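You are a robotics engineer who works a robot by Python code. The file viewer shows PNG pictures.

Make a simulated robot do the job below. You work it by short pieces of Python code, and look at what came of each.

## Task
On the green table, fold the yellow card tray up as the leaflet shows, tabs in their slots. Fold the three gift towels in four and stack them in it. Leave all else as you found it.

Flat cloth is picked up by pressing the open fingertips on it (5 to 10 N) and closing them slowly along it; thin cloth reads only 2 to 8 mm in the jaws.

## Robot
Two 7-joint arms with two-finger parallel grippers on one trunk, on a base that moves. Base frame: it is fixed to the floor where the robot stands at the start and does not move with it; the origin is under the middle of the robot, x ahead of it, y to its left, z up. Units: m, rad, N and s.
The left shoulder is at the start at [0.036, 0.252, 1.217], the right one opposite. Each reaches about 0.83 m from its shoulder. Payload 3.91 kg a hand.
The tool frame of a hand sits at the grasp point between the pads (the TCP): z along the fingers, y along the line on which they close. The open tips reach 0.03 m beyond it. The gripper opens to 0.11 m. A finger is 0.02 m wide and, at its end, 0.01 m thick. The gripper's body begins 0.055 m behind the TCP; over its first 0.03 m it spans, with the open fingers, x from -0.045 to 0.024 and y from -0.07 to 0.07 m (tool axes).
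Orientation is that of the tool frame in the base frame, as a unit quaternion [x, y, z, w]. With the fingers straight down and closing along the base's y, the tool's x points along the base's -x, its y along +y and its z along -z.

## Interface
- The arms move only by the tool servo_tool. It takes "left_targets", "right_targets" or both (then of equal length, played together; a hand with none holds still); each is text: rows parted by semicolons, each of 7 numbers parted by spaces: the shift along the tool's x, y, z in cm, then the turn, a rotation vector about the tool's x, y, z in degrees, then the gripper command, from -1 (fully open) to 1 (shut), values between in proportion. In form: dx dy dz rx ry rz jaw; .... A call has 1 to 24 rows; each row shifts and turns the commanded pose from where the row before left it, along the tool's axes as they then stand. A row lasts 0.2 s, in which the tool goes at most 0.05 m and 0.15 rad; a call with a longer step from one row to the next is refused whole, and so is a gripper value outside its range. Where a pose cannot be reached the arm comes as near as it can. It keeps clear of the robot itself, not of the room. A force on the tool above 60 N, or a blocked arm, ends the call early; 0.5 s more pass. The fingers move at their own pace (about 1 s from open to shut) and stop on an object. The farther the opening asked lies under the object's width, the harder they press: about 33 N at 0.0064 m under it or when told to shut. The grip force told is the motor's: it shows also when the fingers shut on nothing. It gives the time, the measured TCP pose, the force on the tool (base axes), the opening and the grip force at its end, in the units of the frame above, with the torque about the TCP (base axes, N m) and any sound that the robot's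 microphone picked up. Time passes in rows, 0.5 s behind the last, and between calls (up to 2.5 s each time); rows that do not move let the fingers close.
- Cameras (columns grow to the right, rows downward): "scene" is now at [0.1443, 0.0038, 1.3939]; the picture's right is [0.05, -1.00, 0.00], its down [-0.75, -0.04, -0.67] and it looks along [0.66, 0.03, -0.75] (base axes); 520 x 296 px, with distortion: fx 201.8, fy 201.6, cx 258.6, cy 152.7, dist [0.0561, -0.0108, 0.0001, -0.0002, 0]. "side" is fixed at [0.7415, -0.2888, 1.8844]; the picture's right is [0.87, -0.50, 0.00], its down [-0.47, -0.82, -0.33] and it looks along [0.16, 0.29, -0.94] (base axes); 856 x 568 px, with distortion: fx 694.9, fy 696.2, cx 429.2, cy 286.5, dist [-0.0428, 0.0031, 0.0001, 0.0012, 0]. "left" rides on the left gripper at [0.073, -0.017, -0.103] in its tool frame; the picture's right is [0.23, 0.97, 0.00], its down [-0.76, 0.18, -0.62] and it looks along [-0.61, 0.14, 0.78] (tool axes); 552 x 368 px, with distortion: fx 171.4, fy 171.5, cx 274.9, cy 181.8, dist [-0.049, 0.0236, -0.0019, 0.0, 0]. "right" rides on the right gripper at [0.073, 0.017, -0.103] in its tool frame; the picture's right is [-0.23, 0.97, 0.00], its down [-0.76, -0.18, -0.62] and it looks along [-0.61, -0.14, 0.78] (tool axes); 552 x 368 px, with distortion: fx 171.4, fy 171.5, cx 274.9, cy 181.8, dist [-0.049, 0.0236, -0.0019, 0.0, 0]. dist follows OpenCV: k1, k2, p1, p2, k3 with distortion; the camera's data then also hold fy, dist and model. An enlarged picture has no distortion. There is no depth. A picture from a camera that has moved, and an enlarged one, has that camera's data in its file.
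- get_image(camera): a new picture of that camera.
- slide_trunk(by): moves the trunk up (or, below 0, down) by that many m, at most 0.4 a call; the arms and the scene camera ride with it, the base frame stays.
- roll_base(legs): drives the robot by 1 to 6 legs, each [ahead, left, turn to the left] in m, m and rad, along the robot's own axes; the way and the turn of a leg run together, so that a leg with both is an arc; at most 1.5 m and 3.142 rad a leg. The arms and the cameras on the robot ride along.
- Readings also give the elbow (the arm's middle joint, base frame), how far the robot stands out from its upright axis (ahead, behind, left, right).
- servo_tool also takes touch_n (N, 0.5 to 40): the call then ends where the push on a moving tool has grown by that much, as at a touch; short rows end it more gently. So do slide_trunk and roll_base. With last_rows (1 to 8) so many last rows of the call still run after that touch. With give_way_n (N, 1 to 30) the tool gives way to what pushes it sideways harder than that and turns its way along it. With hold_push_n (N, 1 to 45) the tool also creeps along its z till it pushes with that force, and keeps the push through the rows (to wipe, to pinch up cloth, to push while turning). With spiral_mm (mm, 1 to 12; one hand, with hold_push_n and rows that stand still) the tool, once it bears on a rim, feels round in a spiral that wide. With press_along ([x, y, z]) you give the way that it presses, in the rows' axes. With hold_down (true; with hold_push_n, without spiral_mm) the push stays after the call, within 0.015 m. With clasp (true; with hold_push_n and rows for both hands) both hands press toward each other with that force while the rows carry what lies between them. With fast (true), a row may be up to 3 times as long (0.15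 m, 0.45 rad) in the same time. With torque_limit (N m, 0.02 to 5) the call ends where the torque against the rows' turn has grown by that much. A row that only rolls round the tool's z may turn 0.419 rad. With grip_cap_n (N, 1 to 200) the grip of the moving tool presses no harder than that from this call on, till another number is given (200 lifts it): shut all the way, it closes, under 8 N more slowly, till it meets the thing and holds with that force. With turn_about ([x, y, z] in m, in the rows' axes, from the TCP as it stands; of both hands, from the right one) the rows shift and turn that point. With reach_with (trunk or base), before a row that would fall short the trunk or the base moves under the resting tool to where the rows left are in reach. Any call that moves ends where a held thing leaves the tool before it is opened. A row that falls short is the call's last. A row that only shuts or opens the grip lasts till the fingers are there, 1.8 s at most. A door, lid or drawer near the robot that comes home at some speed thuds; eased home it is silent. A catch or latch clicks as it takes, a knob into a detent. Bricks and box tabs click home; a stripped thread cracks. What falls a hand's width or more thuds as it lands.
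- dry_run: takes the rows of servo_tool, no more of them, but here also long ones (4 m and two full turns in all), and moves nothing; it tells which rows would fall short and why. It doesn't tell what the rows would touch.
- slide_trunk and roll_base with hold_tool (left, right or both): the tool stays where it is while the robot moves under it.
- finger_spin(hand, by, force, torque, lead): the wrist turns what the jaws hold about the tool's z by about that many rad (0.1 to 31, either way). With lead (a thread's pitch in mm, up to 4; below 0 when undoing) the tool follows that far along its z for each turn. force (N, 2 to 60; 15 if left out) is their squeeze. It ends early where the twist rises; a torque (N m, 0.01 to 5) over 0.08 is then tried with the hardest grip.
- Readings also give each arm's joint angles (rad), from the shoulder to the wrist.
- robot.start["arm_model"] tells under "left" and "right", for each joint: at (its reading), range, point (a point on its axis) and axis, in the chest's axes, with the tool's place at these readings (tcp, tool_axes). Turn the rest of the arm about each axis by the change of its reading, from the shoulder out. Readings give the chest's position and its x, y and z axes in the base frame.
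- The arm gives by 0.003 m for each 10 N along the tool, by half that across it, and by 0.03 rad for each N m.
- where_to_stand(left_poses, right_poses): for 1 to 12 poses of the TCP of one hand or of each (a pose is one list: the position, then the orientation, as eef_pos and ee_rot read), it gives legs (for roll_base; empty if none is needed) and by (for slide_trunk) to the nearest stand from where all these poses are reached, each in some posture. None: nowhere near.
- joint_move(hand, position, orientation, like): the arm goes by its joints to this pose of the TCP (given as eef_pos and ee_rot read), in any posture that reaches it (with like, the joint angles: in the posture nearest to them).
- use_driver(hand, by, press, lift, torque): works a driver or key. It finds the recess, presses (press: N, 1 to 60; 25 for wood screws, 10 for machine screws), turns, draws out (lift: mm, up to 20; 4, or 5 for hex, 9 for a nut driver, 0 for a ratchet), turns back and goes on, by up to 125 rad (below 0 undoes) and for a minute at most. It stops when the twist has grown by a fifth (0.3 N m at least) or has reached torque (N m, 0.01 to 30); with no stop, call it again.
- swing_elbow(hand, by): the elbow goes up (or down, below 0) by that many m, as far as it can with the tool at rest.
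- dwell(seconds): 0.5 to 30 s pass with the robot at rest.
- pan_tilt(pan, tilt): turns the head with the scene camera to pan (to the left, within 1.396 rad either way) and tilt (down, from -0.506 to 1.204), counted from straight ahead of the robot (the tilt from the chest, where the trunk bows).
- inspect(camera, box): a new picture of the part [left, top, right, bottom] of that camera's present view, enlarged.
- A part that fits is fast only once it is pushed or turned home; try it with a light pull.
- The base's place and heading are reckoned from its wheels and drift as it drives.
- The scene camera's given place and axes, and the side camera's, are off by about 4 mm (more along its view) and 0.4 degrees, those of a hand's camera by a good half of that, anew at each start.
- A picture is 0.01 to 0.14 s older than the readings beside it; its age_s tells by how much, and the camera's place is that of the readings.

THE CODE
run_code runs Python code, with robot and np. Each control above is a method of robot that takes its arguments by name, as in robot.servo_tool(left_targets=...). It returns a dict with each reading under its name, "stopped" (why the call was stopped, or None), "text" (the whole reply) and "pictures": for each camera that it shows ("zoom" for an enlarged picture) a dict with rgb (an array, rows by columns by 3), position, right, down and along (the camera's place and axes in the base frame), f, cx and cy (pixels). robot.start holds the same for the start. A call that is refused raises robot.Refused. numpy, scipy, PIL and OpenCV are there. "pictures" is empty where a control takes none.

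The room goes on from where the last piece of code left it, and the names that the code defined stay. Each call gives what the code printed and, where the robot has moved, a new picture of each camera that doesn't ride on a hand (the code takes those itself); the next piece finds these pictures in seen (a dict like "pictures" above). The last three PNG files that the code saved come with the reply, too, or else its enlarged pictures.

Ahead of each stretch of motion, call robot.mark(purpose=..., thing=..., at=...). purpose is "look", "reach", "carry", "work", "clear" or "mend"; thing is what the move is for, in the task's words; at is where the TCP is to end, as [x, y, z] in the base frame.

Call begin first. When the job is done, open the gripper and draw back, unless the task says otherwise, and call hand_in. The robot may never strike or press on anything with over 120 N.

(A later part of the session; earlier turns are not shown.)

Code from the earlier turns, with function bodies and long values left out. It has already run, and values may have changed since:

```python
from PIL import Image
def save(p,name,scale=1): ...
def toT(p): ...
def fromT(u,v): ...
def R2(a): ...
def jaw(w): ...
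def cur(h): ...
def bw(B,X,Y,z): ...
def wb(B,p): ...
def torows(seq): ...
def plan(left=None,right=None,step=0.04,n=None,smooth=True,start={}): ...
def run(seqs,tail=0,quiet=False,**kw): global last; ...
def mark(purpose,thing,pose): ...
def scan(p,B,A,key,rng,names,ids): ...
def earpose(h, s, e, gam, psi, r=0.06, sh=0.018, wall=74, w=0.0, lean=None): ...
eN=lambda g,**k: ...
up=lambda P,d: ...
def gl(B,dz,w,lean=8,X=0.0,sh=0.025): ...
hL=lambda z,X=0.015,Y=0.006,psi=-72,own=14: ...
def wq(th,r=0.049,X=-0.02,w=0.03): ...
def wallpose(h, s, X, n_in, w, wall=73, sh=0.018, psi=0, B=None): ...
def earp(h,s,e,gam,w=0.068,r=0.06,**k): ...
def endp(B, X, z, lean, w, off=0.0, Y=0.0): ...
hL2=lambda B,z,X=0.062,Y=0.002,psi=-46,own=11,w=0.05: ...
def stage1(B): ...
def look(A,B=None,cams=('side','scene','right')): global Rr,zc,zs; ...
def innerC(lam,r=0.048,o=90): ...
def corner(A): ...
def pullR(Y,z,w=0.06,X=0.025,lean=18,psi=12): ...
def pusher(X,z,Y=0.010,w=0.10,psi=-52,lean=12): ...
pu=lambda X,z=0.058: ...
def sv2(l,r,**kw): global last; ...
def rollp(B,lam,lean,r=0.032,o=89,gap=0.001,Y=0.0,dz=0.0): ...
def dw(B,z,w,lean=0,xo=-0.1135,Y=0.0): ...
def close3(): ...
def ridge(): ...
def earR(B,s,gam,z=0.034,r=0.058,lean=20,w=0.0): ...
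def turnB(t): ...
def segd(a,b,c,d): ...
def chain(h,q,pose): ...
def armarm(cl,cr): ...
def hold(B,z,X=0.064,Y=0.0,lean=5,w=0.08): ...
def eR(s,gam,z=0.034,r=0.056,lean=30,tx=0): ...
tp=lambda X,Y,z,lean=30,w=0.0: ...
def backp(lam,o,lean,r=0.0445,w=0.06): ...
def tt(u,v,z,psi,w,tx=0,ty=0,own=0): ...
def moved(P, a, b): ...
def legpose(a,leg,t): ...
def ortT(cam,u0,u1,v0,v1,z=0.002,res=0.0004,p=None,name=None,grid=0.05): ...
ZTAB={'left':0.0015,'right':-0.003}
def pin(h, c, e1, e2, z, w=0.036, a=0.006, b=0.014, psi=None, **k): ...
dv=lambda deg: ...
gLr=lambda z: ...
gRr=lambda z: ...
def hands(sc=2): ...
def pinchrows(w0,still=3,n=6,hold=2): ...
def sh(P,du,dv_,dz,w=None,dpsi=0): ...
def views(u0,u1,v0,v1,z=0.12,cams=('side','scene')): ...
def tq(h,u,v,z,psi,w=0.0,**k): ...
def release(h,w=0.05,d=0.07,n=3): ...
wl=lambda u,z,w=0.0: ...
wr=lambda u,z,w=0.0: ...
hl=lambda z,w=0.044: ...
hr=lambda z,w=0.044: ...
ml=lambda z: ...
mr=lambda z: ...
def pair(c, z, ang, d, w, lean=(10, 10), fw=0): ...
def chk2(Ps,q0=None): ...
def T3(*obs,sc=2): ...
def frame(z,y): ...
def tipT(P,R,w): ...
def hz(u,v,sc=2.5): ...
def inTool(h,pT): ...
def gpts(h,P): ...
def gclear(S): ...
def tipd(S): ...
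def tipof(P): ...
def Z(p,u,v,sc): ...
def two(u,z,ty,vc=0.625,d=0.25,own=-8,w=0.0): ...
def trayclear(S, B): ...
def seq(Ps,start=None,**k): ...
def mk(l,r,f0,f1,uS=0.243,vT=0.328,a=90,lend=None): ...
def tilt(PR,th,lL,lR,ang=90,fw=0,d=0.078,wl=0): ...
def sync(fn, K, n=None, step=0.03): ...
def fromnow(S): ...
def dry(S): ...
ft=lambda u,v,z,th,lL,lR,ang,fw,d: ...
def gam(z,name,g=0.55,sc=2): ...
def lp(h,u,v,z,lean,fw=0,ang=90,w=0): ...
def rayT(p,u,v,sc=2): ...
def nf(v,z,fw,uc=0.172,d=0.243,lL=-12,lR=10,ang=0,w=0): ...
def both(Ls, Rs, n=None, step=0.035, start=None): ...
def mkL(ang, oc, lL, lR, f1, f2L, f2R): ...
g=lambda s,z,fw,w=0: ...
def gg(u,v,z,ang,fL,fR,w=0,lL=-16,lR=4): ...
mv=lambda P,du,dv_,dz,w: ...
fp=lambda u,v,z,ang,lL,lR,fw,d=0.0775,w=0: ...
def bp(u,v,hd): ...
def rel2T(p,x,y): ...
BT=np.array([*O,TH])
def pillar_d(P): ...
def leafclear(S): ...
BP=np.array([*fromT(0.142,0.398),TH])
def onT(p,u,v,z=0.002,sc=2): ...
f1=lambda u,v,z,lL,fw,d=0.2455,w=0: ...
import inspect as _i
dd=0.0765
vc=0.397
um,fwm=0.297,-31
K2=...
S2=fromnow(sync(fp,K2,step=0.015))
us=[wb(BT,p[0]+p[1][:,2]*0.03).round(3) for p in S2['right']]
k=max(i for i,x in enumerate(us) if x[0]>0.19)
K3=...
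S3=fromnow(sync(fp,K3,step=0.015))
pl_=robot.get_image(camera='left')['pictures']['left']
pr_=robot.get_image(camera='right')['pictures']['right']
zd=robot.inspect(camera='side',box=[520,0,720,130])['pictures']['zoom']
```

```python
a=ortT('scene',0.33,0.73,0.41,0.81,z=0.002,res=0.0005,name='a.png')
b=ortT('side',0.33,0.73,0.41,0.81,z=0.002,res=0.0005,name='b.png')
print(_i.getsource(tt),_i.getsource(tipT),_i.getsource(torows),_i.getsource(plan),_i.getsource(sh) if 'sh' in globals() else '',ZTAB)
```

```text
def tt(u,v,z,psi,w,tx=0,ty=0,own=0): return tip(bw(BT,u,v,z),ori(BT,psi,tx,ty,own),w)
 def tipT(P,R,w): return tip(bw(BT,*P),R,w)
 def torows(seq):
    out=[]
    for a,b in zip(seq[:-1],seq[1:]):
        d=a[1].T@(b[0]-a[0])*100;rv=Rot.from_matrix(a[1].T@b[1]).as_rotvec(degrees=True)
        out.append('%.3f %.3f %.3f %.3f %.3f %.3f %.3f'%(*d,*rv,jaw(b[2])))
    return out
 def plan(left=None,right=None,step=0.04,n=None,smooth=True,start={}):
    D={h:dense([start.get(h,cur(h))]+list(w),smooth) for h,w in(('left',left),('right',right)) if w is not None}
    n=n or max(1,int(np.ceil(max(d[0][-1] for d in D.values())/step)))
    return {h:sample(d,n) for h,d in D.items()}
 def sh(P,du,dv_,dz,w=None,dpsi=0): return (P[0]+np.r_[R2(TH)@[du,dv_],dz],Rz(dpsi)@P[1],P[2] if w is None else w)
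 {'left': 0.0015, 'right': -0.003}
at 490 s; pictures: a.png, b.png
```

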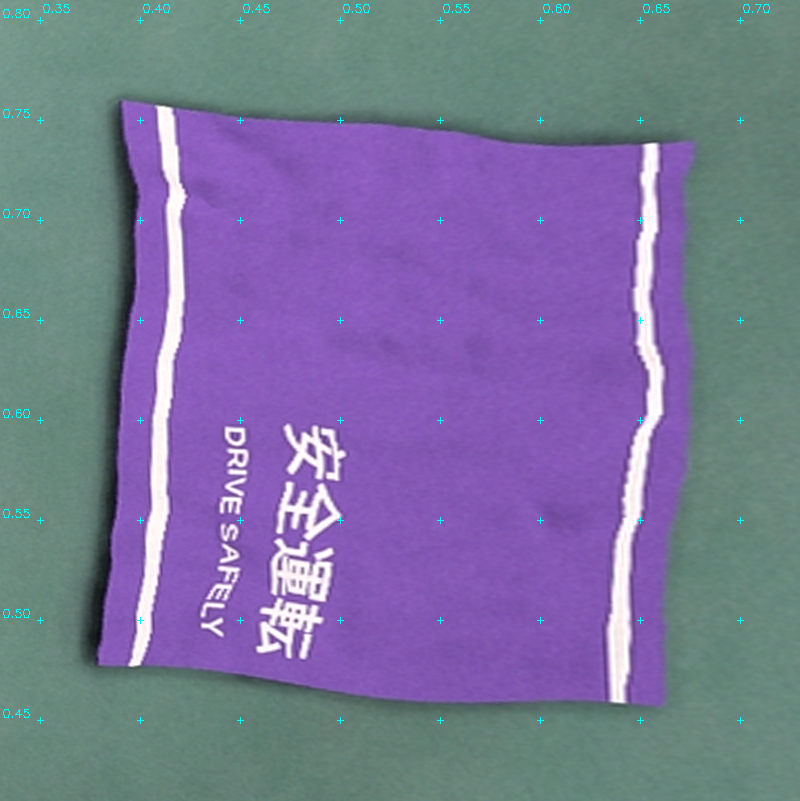

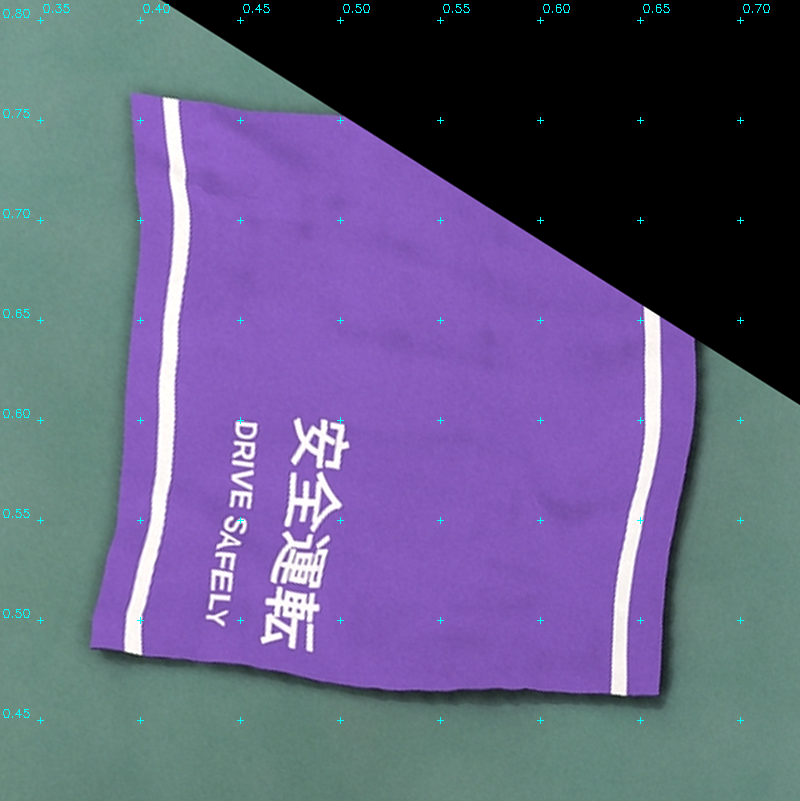

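```python
cP=np.array([0.527,0.610]);aP=-4.0
ptsP={'right':np.array([0.405,0.517]),'left':np.array([0.419,0.727])}
def dragpose(cu,cv,a,fw,z,w=0.028):
    out={};off=w/2+0.01
    for h in('left','right'):
        p=np.array([cu,cv])+R2(np.radians(a-aP))@(ptsP[h]-cP);e=dv(a)
        p=p+e*off*np.cos(np.radians(fw))
        out[h]=lp(h,p[0],p[1],z+ZTAB[h]+off*abs(np.sin(np.radians(fw))),0,fw,90+a,w)
    return out
def back(P,d,w): return (P[0]-P[1][:,2]*d,P[1],w)
O={h:(cur(h)[0],cur(h)[1],0.028) for h in('left','right')}
B1={h:back(O[h],0.06,0.028) for h in O}
Mid={'left':lp('left',0.20,0.56,0.135,8,-27,88,0.028),'right':lp('right',0.20,0.43,0.135,6,-27,88,0.028)}
D1=dragpose(cP[0]-0.035,cP[1]-0.008,aP,-29,0.06);D0=dragpose(*cP,aP,-30,0.008)
SA=both([B1['left'],Mid['left'],D1['left'],D0['left']],[B1['right'],Mid['right'],D1['right'],D0['right']],step=0.03,start=O)
KD=[(*cP,aP,-30,0.001),(0.47,0.637,-2.5,-29,0.001),(0.40,0.653,-0.7,-27,0.001),(0.30,0.6565,0,-23,0.001),(0.178,0.6565,0,-17,0.001)]
SD=sync(dragpose,KD,step=0.016)
SS={h:SA[h]+SD[h] for h in SA}
print(len(SA['left']),len(SD['left']));dry(SS);gclear(SS);trayclear({h:SS[h][1:] for h in SS},BP);trayclear(SD,BP);leafclear(SS)
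q=chk2([{h:SS[h][i] for h in SS} for i in list(range(0,len(SS['left']),3))+[-1]])
```

```text
20 24
left hand would fall short: row 10 (row 10: the arm is stretched; short by 0.005 m and 0.0 rad; another posture of the arm reaches the last pose; with reach_with the robot looks for a place from which the rows are in reach)
right hand would fall short: row 10 (row 10: the arm is stretched; short by 0.005 m and 0.0 rad; the last pose is in reach with the trunk moved by -0.15 m; with reach_with the 
hand-hand min 0.026 at 0; lowest body 0.049
tray clearance 0.013 ('right', 0, array([-0.093, -0.062,  0.075]))
tray clearance 0.027 ('right', 6, array([0.112, 0.078, 0.095]))
leaflet clearance 0.107
Traceback (most recent call last):
  File "code127", line 15, in chk2
    print('err %.4f %.4f'%(e['left'],e['right']),'ext %.3f %.3f'%tuple(np.linalg.norm(c[h][2]-c[h][0]) for h in c),'armarm %.3f'%armarm(c['left'],c['right']),'pillar %.3f'%min(pillar_d(x) for x in np.linspace(c['right'][1],c['right'][2],6)),q['left'].round(2),q['right'].round(2))
                                                                                                                                                                            ~~~^^^^^^^^^^^^^^^^^^^^^^^^^^^^^^^^^^^^^^^^^^^^^^^^^^^^^^^^^^^^^^^^^
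  File "code127", line 15, in <genexpr>
    print('err %.4f %.4f'%(e['left'],e['right']),'ext %.3f %.3f'%tuple(np.linalg.norm(c[h][2]-c[h][0]) for h in c),'armarm %.3f'%armarm(c['left'],c['right']),'pillar %.3f'%min(pillar_d(x) for x in np.linspace(c['right'][1],c['right'][2],6)),q['left'].round(2),q['right'].round(2))
                                                                                                                                                                                ~~~~~~~~^^^
  File "code213", line 5, in pillar_d
    u,v=toT(P);return float(np.linalg.norm([max(0.207-u,0,u-0.397),max(-0.135-v,0,v-0.29),max(P[2]-ZT-0.262,0)]))
        ~~~^^^
  File "code5", line 6, in toT
    def toT(p): d=np.array(p[:2])-O; return np.array([d@eu,d@ev])
                  ~~~~~~~~~~~~~~~^~
TypeError: unsupported operand type(s) for -: 'float' and 'dict'
at 490 s; pictures: scene, side
```

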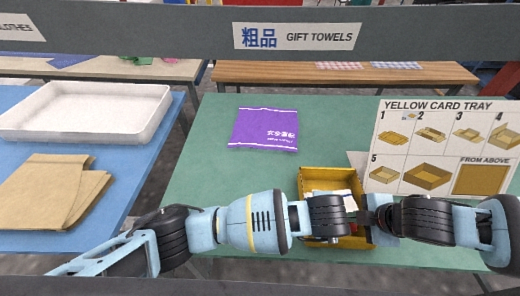

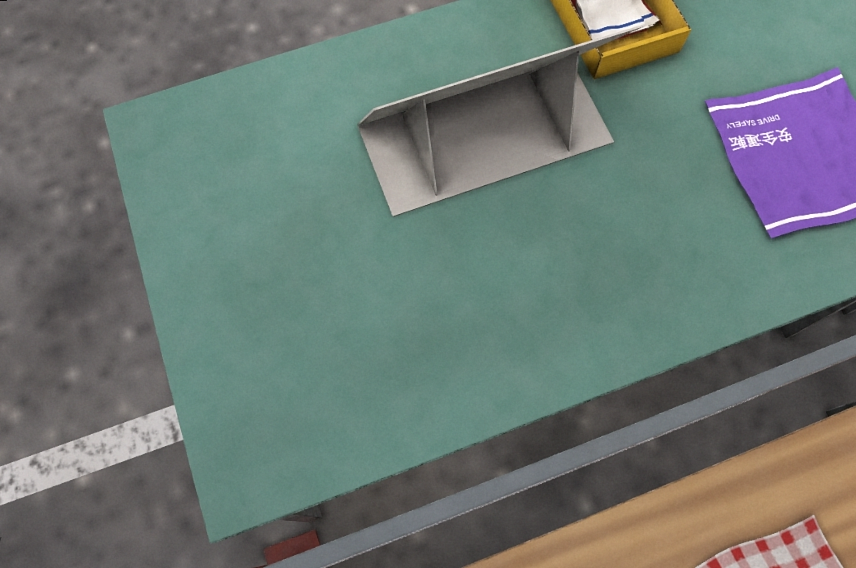

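```python
OP=O;O=np.array(BT[:2],float);print(BT,toT(bw(BT,0.2,0.5,0)),fromT(0.2,0.5),bw(BT,0.2,0.5,0))
D1=dragpose(cP[0]-0.035,cP[1]-0.008,aP,-35,0.055);D0=dragpose(*cP,aP,-38,0.008)
Mid={'left':lp('left',0.20,0.56,0.135,8,-29,88,0.028),'right':lp('right',0.20,0.43,0.135,6,-29,88,0.028)}
SA=both([B1['left'],Mid['left'],D1['left'],D0['left']],[B1['right'],Mid['right'],D1['right'],D0['right']],step=0.03,start=OP)
KD=[(*cP,aP,-38,0.001),(0.47,0.637,-2.5,-34,0.001),(0.40,0.653,-0.7,-29,0.001),(0.30,0.6565,0,-23,0.001),(0.178,0.6565,0,-17,0.001)]
SD=sync(dragpose,KD,step=0.017)
SS={h:SA[h]+SD[h] for h in SA}
print(len(SA['left']),len(SD['left']));dry(SS);gclear(SS);trayclear({h:SS[h][1:] for h in SS},BP);trayclear(SD,BP);leafclear(SS)
q=chk2([{h:SS[h][i] for h in SS} for i in list(range(0,len(SS['left']),3))+[-1]])
```

```text
[ 1.1296  0.5528 -1.7325] [0.2 0.5] [1.5909 0.2749] [1.5909 0.2749 0.8   ]
20 22
every row is in reach
hand-hand min 0.026 at 0; lowest body 0.037
tray clearance 0.013 ('right', 0, array([-0.092, -0.062,  0.075]))
tray clearance 0.021 ('right', 4, array([0.123, 0.052, 0.088]))
leaflet clearance 0.110
err 0.0002 0.0000 ext 0.493 0.332 armarm 0.120 pillar 0.202 [ 1.07 -0.11 -1.36  1.58 -2.79  1.52  2.98] [ 1.54  1.14 -1.87  2.24  0.65 -0.91 -0.19]
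err 0.0002 0.0002 ext 0.442 0.283 armarm 0.150 pillar 0.226 [ 1.08 -0.08 -1.28  1.81 -2.77  1.74  2.98] [ 1.66  1.25 -1.83  2.42  0.78 -1.04 -0.22]
err 0.0002 0.0000 ext 0.441 0.331 armarm 0.151 pillar 0.190 [ 1.17  0.06 -1.18  1.82 -2.68  1.72  2.85] [ 1.73  0.98 -1.75  2.25  0.86 -1.17 -0.14]
err 0.0002 0.0000 ext 0.463 0.401 armarm 0.161 pillar 0.160 [ 1.23  0.18 -1.11  1.72 -2.62  1.61  2.69] [ 1.75  0.74 -1.73  1.99  0.89 -1.19 -0.15]
err 0.0002 0.0001 ext 0.497 0.469 armarm 0.186 pillar 0.136 [ 1.27  0.28 -1.08  1.56 -2.59  1.46  2.54] [ 1.73  0.55 -1.73  1.7   0.89 -1.15 -0.2 ]
err 0.0000 0.0002 ext 0.546 0.539 armarm 0.208 pillar 0.125 [ 1.3   0.29 -1.07  1.3  -2.58  1.26  2.37] [ 1.68  0.35 -1.74  1.34  0.88 -1.06 -0.28]
err 0.0000 0.0000 ext 0.602 0.604 armarm 0.211 pillar 0.138 [ 1.33  0.18 -1.07  0.91 -2.59  0.99  2.24] [ 1.6   0.13 -1.74  0.89  0.87 -0.9  -0.4 ]
err 0.0000 0.0001 ext 0.611 0.620 armarm 0.211 pillar 0.158 [ 1.3   0.16 -1.08  0.82 -2.6   0.89  2.22] [ 1.53  0.04 -1.75  0.72  0.86 -0.81 -0.43]
err 0.0000 0.0000 ext 0.572 0.593 armarm 0.210 pillar 0.152 [ 1.22  0.32 -1.08  1.14 -2.62  1.06  2.33] [ 1.55  0.12 -1.77  0.98  0.83 -0.93 -0.32]
err 0.0001 0.0001 ext 0.533 0.564 armarm 0.211 pillar 0.150 [ 1.15  0.42 -1.08  1.38 -2.61  1.21  2.42] [ 1.56  0.19 -1.78  1.19  0.83 -1.03 -0.24]
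err 0.0000 0.0000 ext 0.495 0.531 armarm 0.211 pillar 0.152 [ 1.09  0.5  -1.08  1.57 -2.6   1.32  2.5 ] [ 1.56  0.25 -1.79  1.39  0.83 -1.11 -0.16]
err 0.0000 0.0000 ext 0.457 0.497 armarm 0.210 pillar 0.158 [ 1.03  0.56 -1.08  1.75 -2.59  1.42  2.57] [ 1.55  0.3  -1.8   1.56  0.83 -1.2  -0.08]
err 0.0000 0.0000 ext 0.420 0.462 armarm 0.210 pillar 0.166 [ 0.97  0.62 -1.09  1.91 -2.59  1.5   2.64] [ 1.54  0.34 -1.81  1.72  0.82 -1.27  0.01]
err 0.0000 0.0000 ext 0.384 0.429 armarm 0.211 pillar 0.176 [ 0.91  0.66 -1.1   2.05 -2.59  1.57  2.71] [ 1.52  0.36 -1.83  1.87  0.81 -1.35  0.11]
err 0.0000 0.0000 ext 0.360 0.408 armarm 0.211 pillar 0.182 [ 0.87  0.69 -1.12  2.14 -2.6   1.61  2.76] [ 1.5   0.37 -1.84  1.95  0.8  -1.39  0.17]
at 490 s; pictures: scene, side
```

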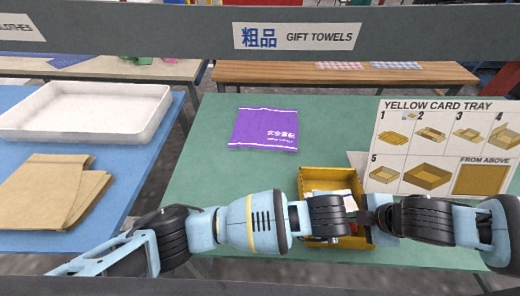

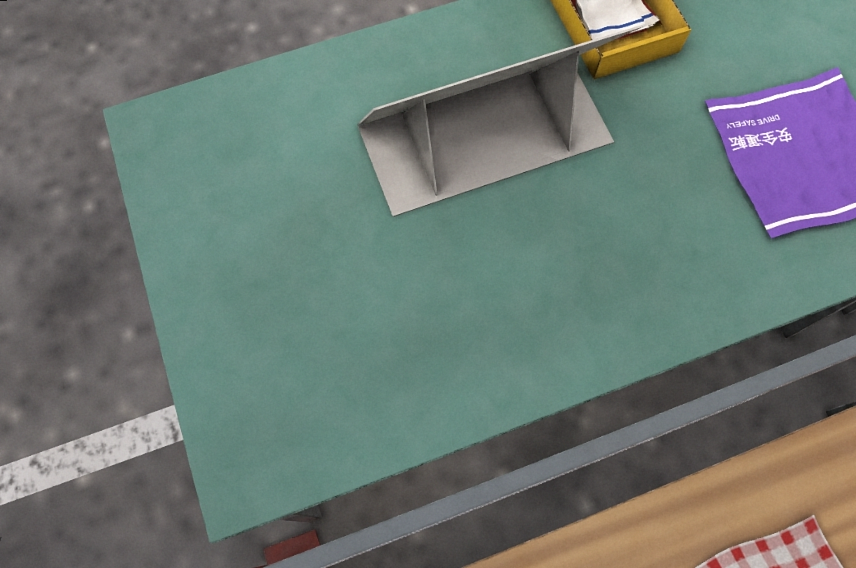

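```python
ptsP['right']=np.array([0.408,0.535]);wD=0.014
B1={h:back(OP[h],0.042,0.028) for h in OP}
B2={'left':lp('left',0.11,0.455,0.125,13,-25,90,0.028),'right':lp('right',0.11,0.365,0.125,10,-25,90,0.028)}
Mid={'left':lp('left',0.21,0.56,0.14,8,-28,88,0.02),'right':lp('right',0.21,0.44,0.14,5,-28,88,0.02)}
D1=dragpose(cP[0]-0.035,cP[1]-0.008,aP,-34,0.055,wD);D0=dragpose(*cP,aP,-36,0.008,wD)
SA=both([B1['left'],B2['left'],Mid['left'],D1['left'],D0['left']],[B1['right'],B2['right'],Mid['right'],D1['right'],D0['right']],step=0.026,start=OP)
KD=[(*cP,aP,-36,0.001,wD),(0.47,0.637,-2.5,-32,0.001,wD),(0.40,0.653,-0.7,-27,0.001,wD),(0.30,0.6565,0,-21,0.001,wD),(0.178,0.6565,0,-15,0.001,wD)]
SD=sync(dragpose,KD,step=0.017)
SS={h:SA[h]+SD[h] for h in SA}
print(len(SA['left']),len(SD['left']));ok=dry(SS);gclear(SS);trayclear({h:SS[h][1:] for h in SS},BP);trayclear(SD,BP);leafclear(SS)
us=[wb(BT,p[0]+p[1][:,2]*0.03).round(3) for p in SA['right']];print(us)
kA=min(i for i,x in enumerate(us) if x[0]>0.16);print(kA)
if ok:
    mark('clear','white towel',SA['left'][kA])
    run({h:[cur(h),OP[h],OP[h]]+SA[h][1:kA+1] for h in SA})
    pl_=robot.get_image(camera='left')['pictures']['left'];pr_=robot.get_image(camera='right')['pictures']['right']
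    save(pl_,'l.png',2);save(pr_,'r.png',2)
    zd=robot.inspect(camera='side',box=[520,0,720,130])['pictures']['zoom'];Image.fromarray(zd['rgb']).save('b.png')
```

```text
23 22
every row is in reach
hand-hand min 0.026 at 0; lowest body 0.036
tray clearance 0.013 ('right', 0, array([-0.094, -0.062,  0.076]))
tray clearance 0.020 ('right', 4, array([0.122, 0.07 , 0.087]))
leaflet clearance 0.113
[array([0.098, 0.358, 0.039]), array([0.084, 0.351, 0.062]), array([0.082, 0.35 , 0.084]), array([0.094, 0.356, 0.11 ]), array([0.11 , 0.365, 0.125]), array([0.126, 0.375, 0.13 ]), array([0.143, 0.389, 0.134]), array([0.161, 0.404, 0.137]), array([0.179, 0.419, 0.139]), array([0.198, 0.432, 0.14 ]), array([0.216, 0.443, 0.14 ]), array([0.234, 0.454, 0.138]), array([0.252, 0.464, 0.134]), array([0.27 , 0.475, 0.129]), array([0.288, 0.485, 0.122]), array([0.307, 0.494, 0.113]), array([0.324, 0.503, 0.104]), array([0.342, 0.51 , 0.093]), array([0.359, 0.517, 0.082]), array([0.376, 0.523, 0.07 ]), array([0.392, 0.527, 0.057]), array([0.407, 0.531, 0.038]), array([0.422, 0.534, 0.015])]
7
left pos [1.6086, 0.3245, 0.9633] tipB [ 19.1 105.8 136.9] F [0.4, 0.0, -0.3] Fb [-0.1  0.4] T [-0.03, 0.06, -0.02] open 0.0253 0.1 q [ 1.22  0.02 -1.18  1.72 -2.62  1.69  2.85] pillar 0.577
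right pos [1.5007, 0.3432, 0.9632] tipB [ 18.5   5.6 136.6] F [-0.2, 0.3, -0.5] Fb [-0.3 -0.2] T [-0.07, -0.01, 0.03] open 0.025 0.0 q [ 1.76  0.95 -1.75  2.2   0.92 -1.17 -0.18] pillar 0.290
  >> left joints allow a turn about the tool's z of: [6.283, -0.349]
  >> right joints allow a turn about the tool's z of: [4.538, -3.142]
at 493 s; pictures: scene, side, l.png, r.png, b.png
```

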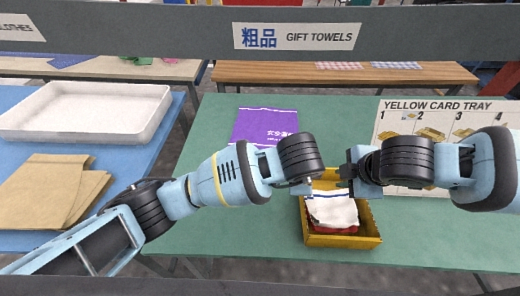

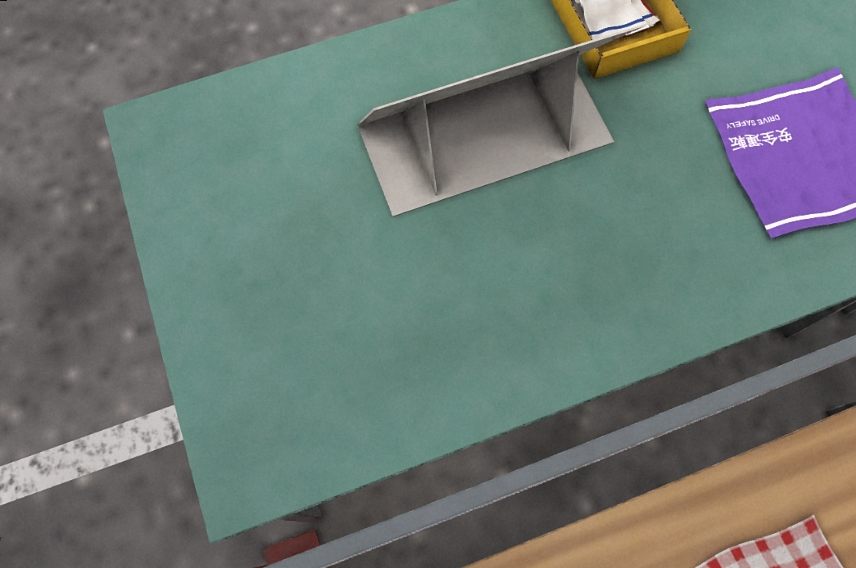

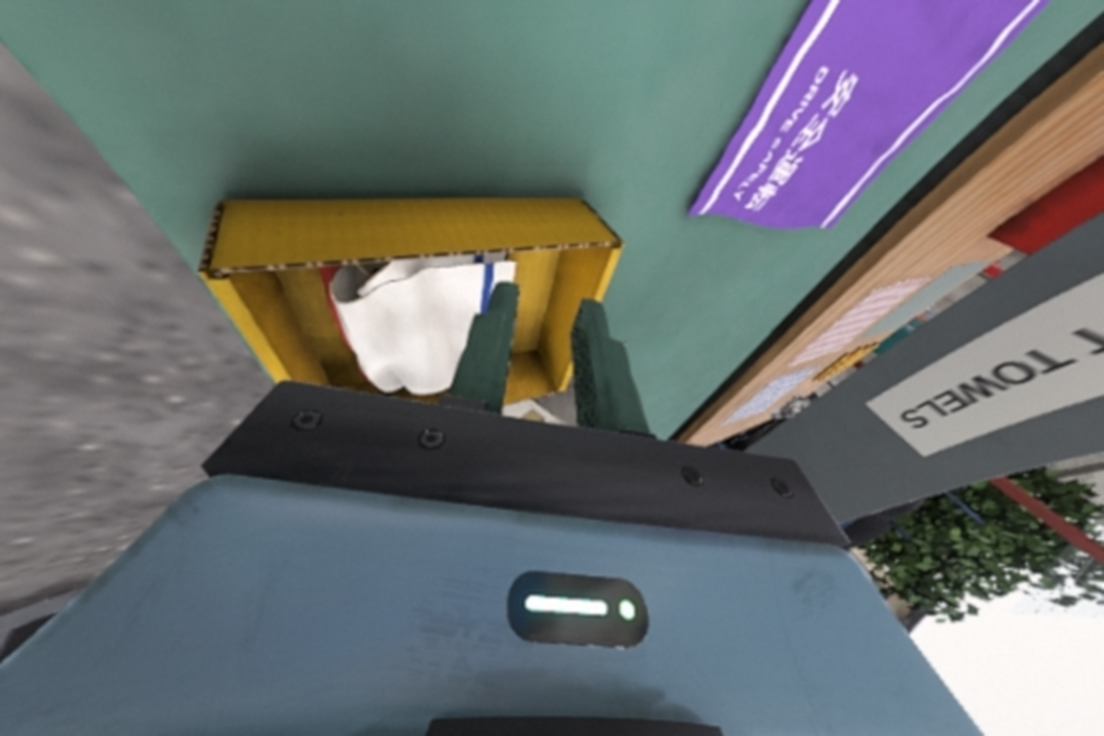

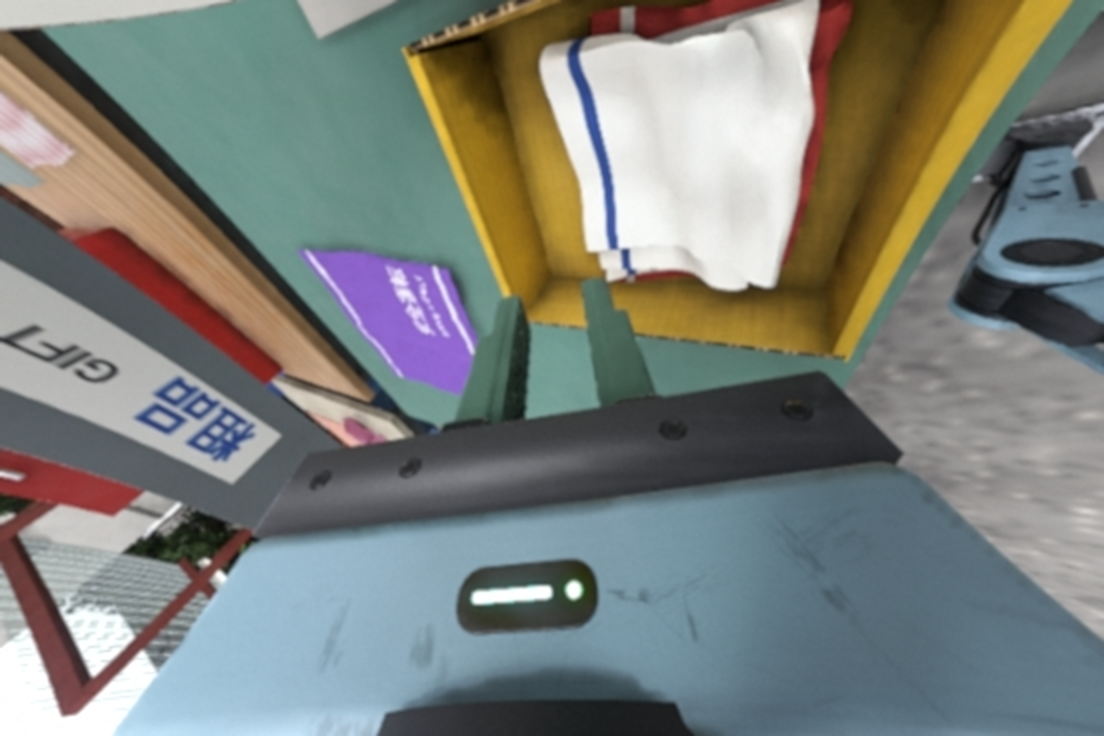

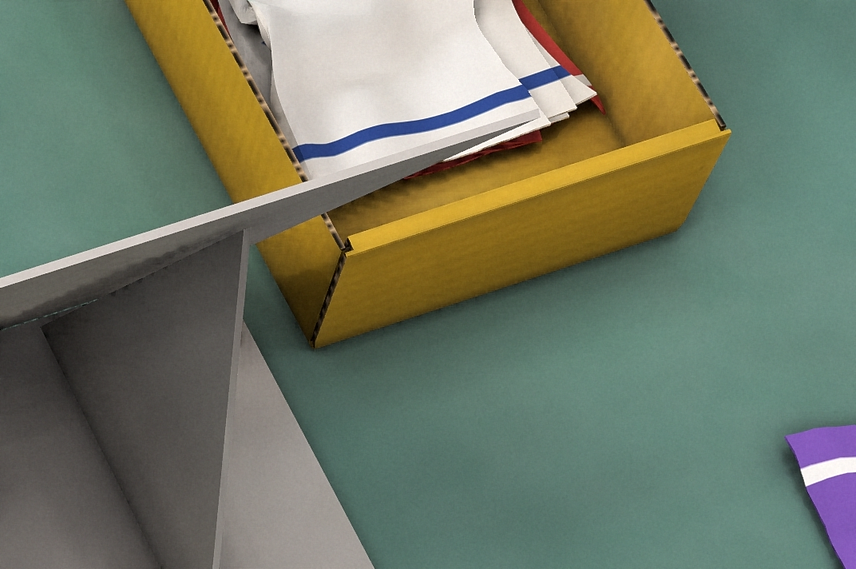

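```python
zs=robot.inspect(camera='scene',box=[290,165,390,255])['pictures']['zoom'];gam(zs,'a.png',1.1,2)
zr=robot.inspect(camera='right',box=[250,0,450,160])['pictures']['zoom'];gam(zr,'b.png',1.3,2)
zl=robot.inspect(camera='left',box=[140,110,280,210])['pictures']['zoom'];gam(zl,'c.png',1.0,2)
```

```text
at 493 s; pictures: a.png, b.png, c.png
```

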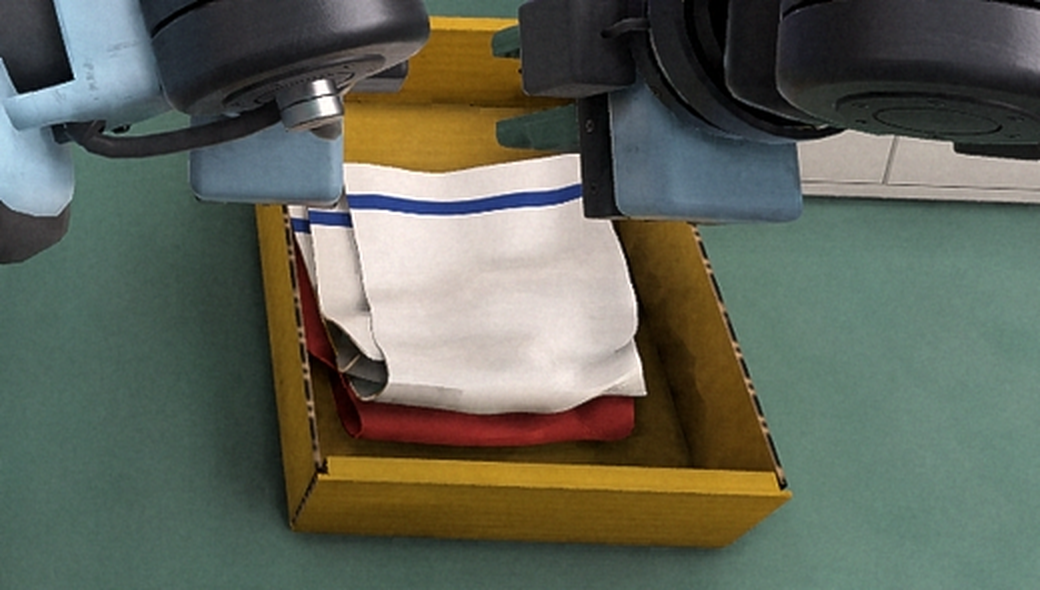

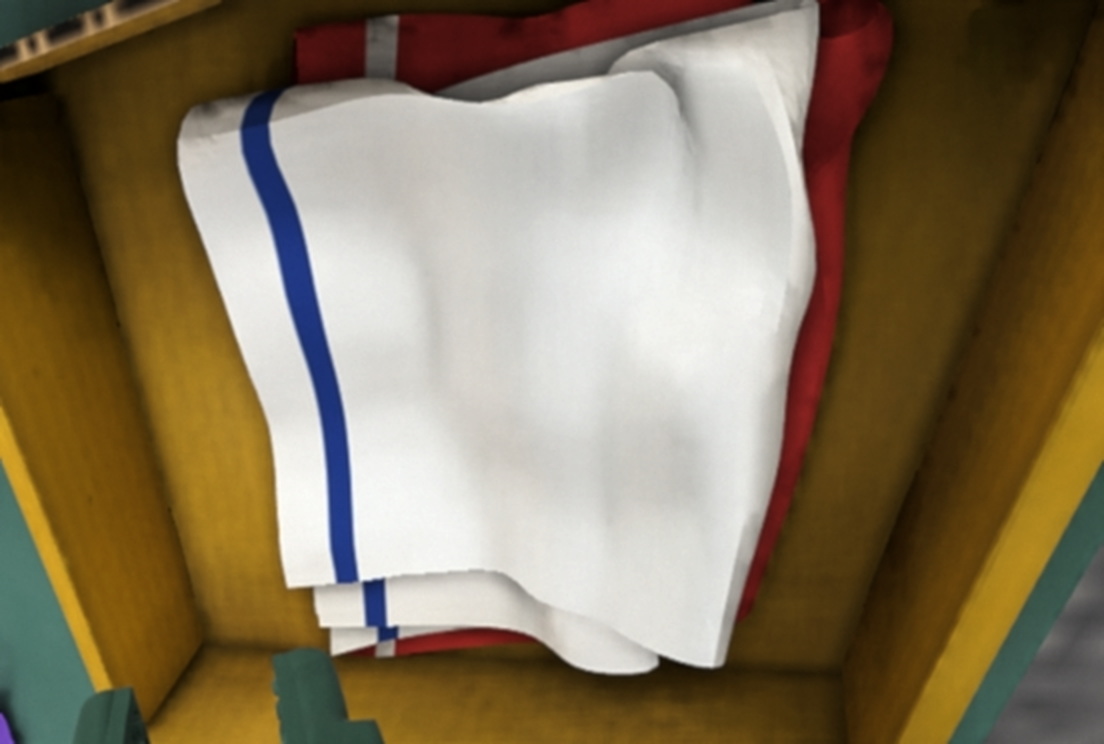

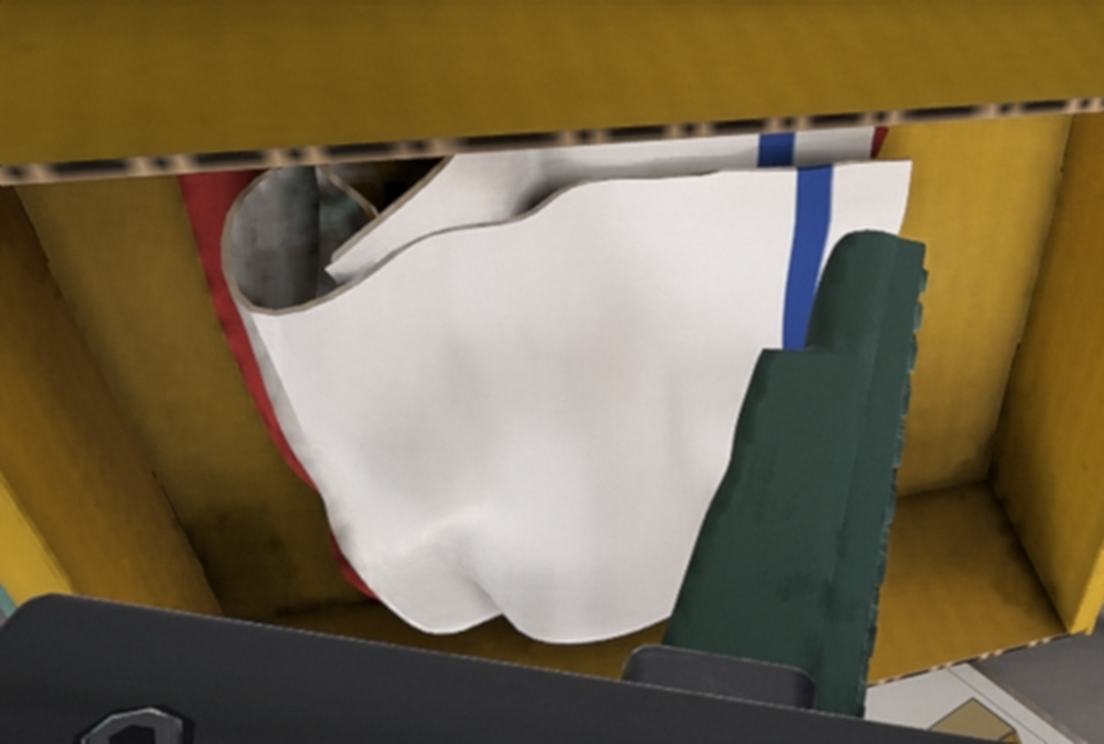

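```python
print('far open corner',T3((zs,344,163),(zr,287,587),(zl,911,160)))
print('spine open top',T3((zs,387,378),(zr,715,666),(zl,275,312)))
print('mid edge',T3((zs,372,338),(zr,500,572),(zl,580,182)))
print('spine fold corner',T3((zs,646,394),(zr,817,3)))
mark('reach','purple towel',SA['left'][-1])
run({h:[cur(h)]+SA[h][kA+1:] for h in SA})
pl_=robot.get_image(camera='left')['pictures']['left'];pr_=robot.get_image(camera='right')['pictures']['right']
save(pl_,'l.png',2);save(pr_,'r.png',2)
zd=robot.inspect(camera='side',box=[600,0,856,170])['pictures']['zoom'];Image.fromarray(zd['rgb']).save('b.png')
```

```text
far open corner (array([0.196 , 0.4455, 0.0202]), [0.0029, 0.002, 0.001])
spine open top (array([0.0736, 0.4485, 0.0511]), [0.0034, 0.0027, 0.0011])
mid edge (array([0.1236, 0.4417, 0.0099]), [0.0097, 0.0056, 0.005])
spine fold corner (array([0.0809, 0.3351, 0.0327]), [0.0015, 0.0015])
left pos [1.7805, 0.0258, 0.8452] tipB [291.  328.1  21. ] F [0.2, 0.3, 0.1] Fb [-0.3  0.1] T [-0.03, 0.02, -0.02] open 0.0154 0.0 q [ 1.34  0.1  -1.09  0.69 -2.55  0.86  2.17] pillar 0.599
right pos [1.5935, 0.0679, 0.8394] tipB [279.4 136.7  15.1] F [-0.6, 0.7, -0.5] Fb [-0.6 -0.7] T [-0.12, -0.05, 0.08] open 0.015 0.0 q [ 1.52 -0.08 -1.72  0.5   0.96 -0.78 -0.59] pillar 0.207
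  >> left joints allow a turn about the tool's z of: [5.411, -1.047]
  >> right joints allow a turn about the tool's z of: [3.84, -2.443]
at 497 s; pictures: scene, side, l.png, r.png, b.png
```

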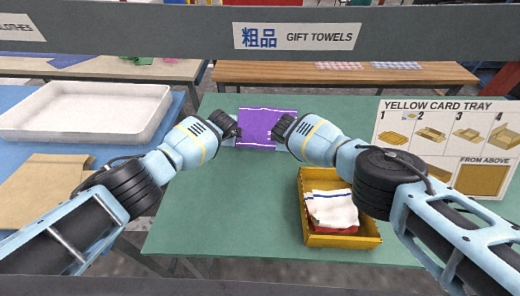

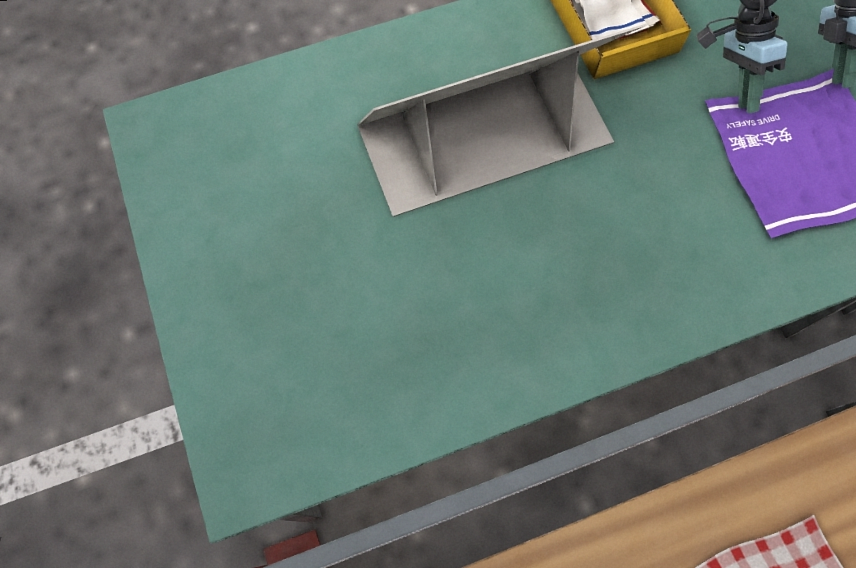

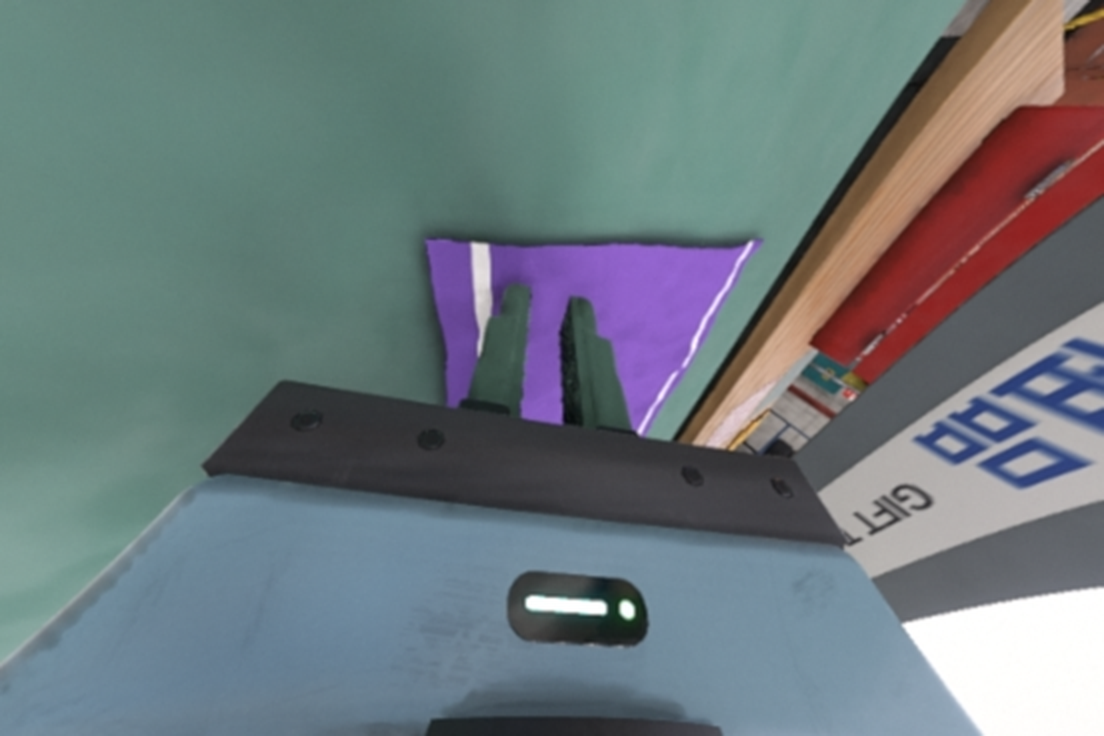

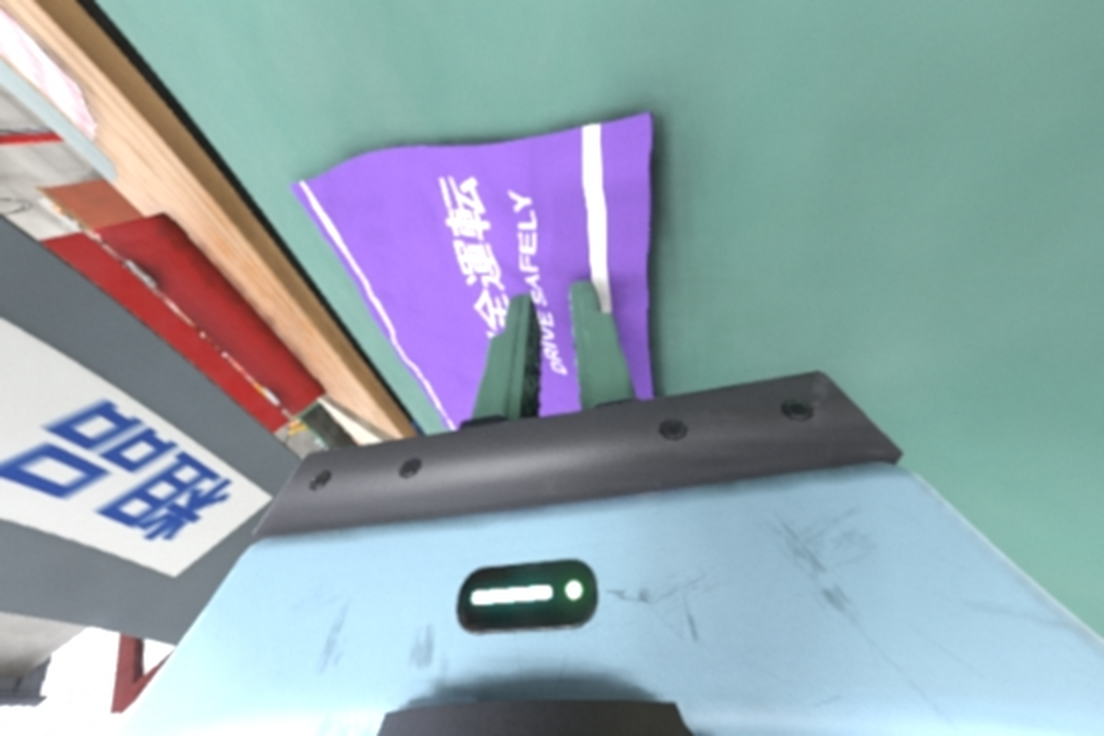

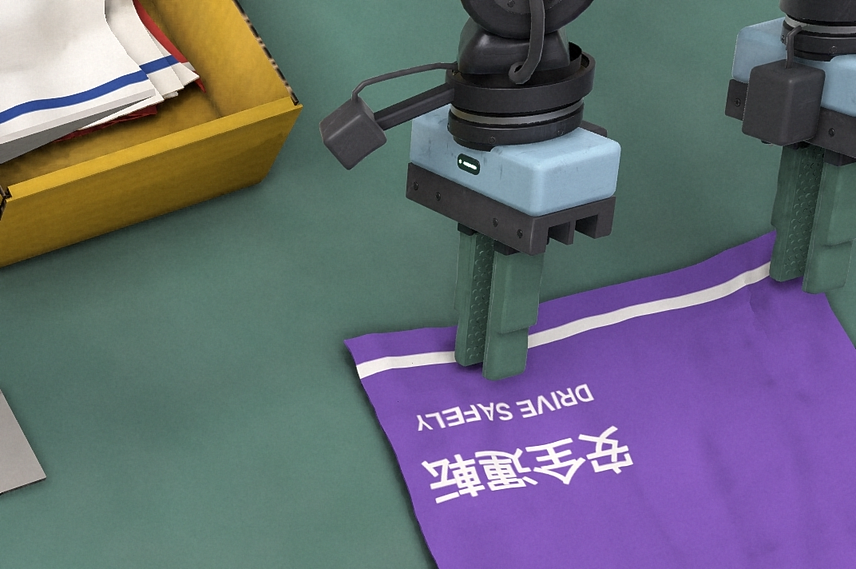

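```python
mark('carry','purple towel',SD['left'][-1])
R_={h:torows([SA[h][-1],sh(SD[h][0],-0.003,0,0.001)]) for h in SD}
still='0 0 0 0 0 0 %.3f'%jaw(wD)
RD={h:torows(SD[h]) for h in SD};kD=8
sv2(R_['left']+[still]*3+RD['left'][:kD],R_['right']+[still]*3+RD['right'][:kD],hold_push_n=4)
print([wb(BT,SD[h][kD][0]+SD[h][kD][1][:,2]*0.03).round(4) for h in('left','right')],[wb(BT,cur(h)[0]+cur(h)[1][:,2]*0.03).round(4) for h in('left','right')])
hands()
b=ortT('side',0.2,0.6,0.43,0.83,z=0.002,res=0.0005,name='b.png')
```

```text
left pos [1.8321, 0.1334, 0.8357] tipB [173.4 362.4   9.5] F [-1.6, -5.8, 29.6] Fb [ 6.  -0.6] T [-0.23, 0.06, -0.03] open 0.0124 0.1 q [ 1.14  0.42 -1.08  1.38 -2.6   1.21  2.42] pillar 0.714
right pos [1.6469, 0.1673, 0.8317] tipB [169.3 174.6   5.3] F [-1.2, -5.0, 25.6] Fb [ 5.1 -0.4] T [-0.25, 0.02, 0.04] open 0.0124 0.0 q [ 1.52  0.13 -1.73  1.13  0.84 -1.05 -0.29] pillar 0.174
  >> left joints allow a turn about the tool's z of: [6.109, -0.873]
  >> right joints allow a turn about the tool's z of: [4.014, -2.967]
[array([0.3014, 0.7634, 0.0102]), array([0.3014, 0.5711, 0.0057])] [array([0.3154, 0.7604, 0.0095]), array([0.3113, 0.5726, 0.0053])]
at 499 s; pictures: scene, side, l.png, r.png, b.png
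```

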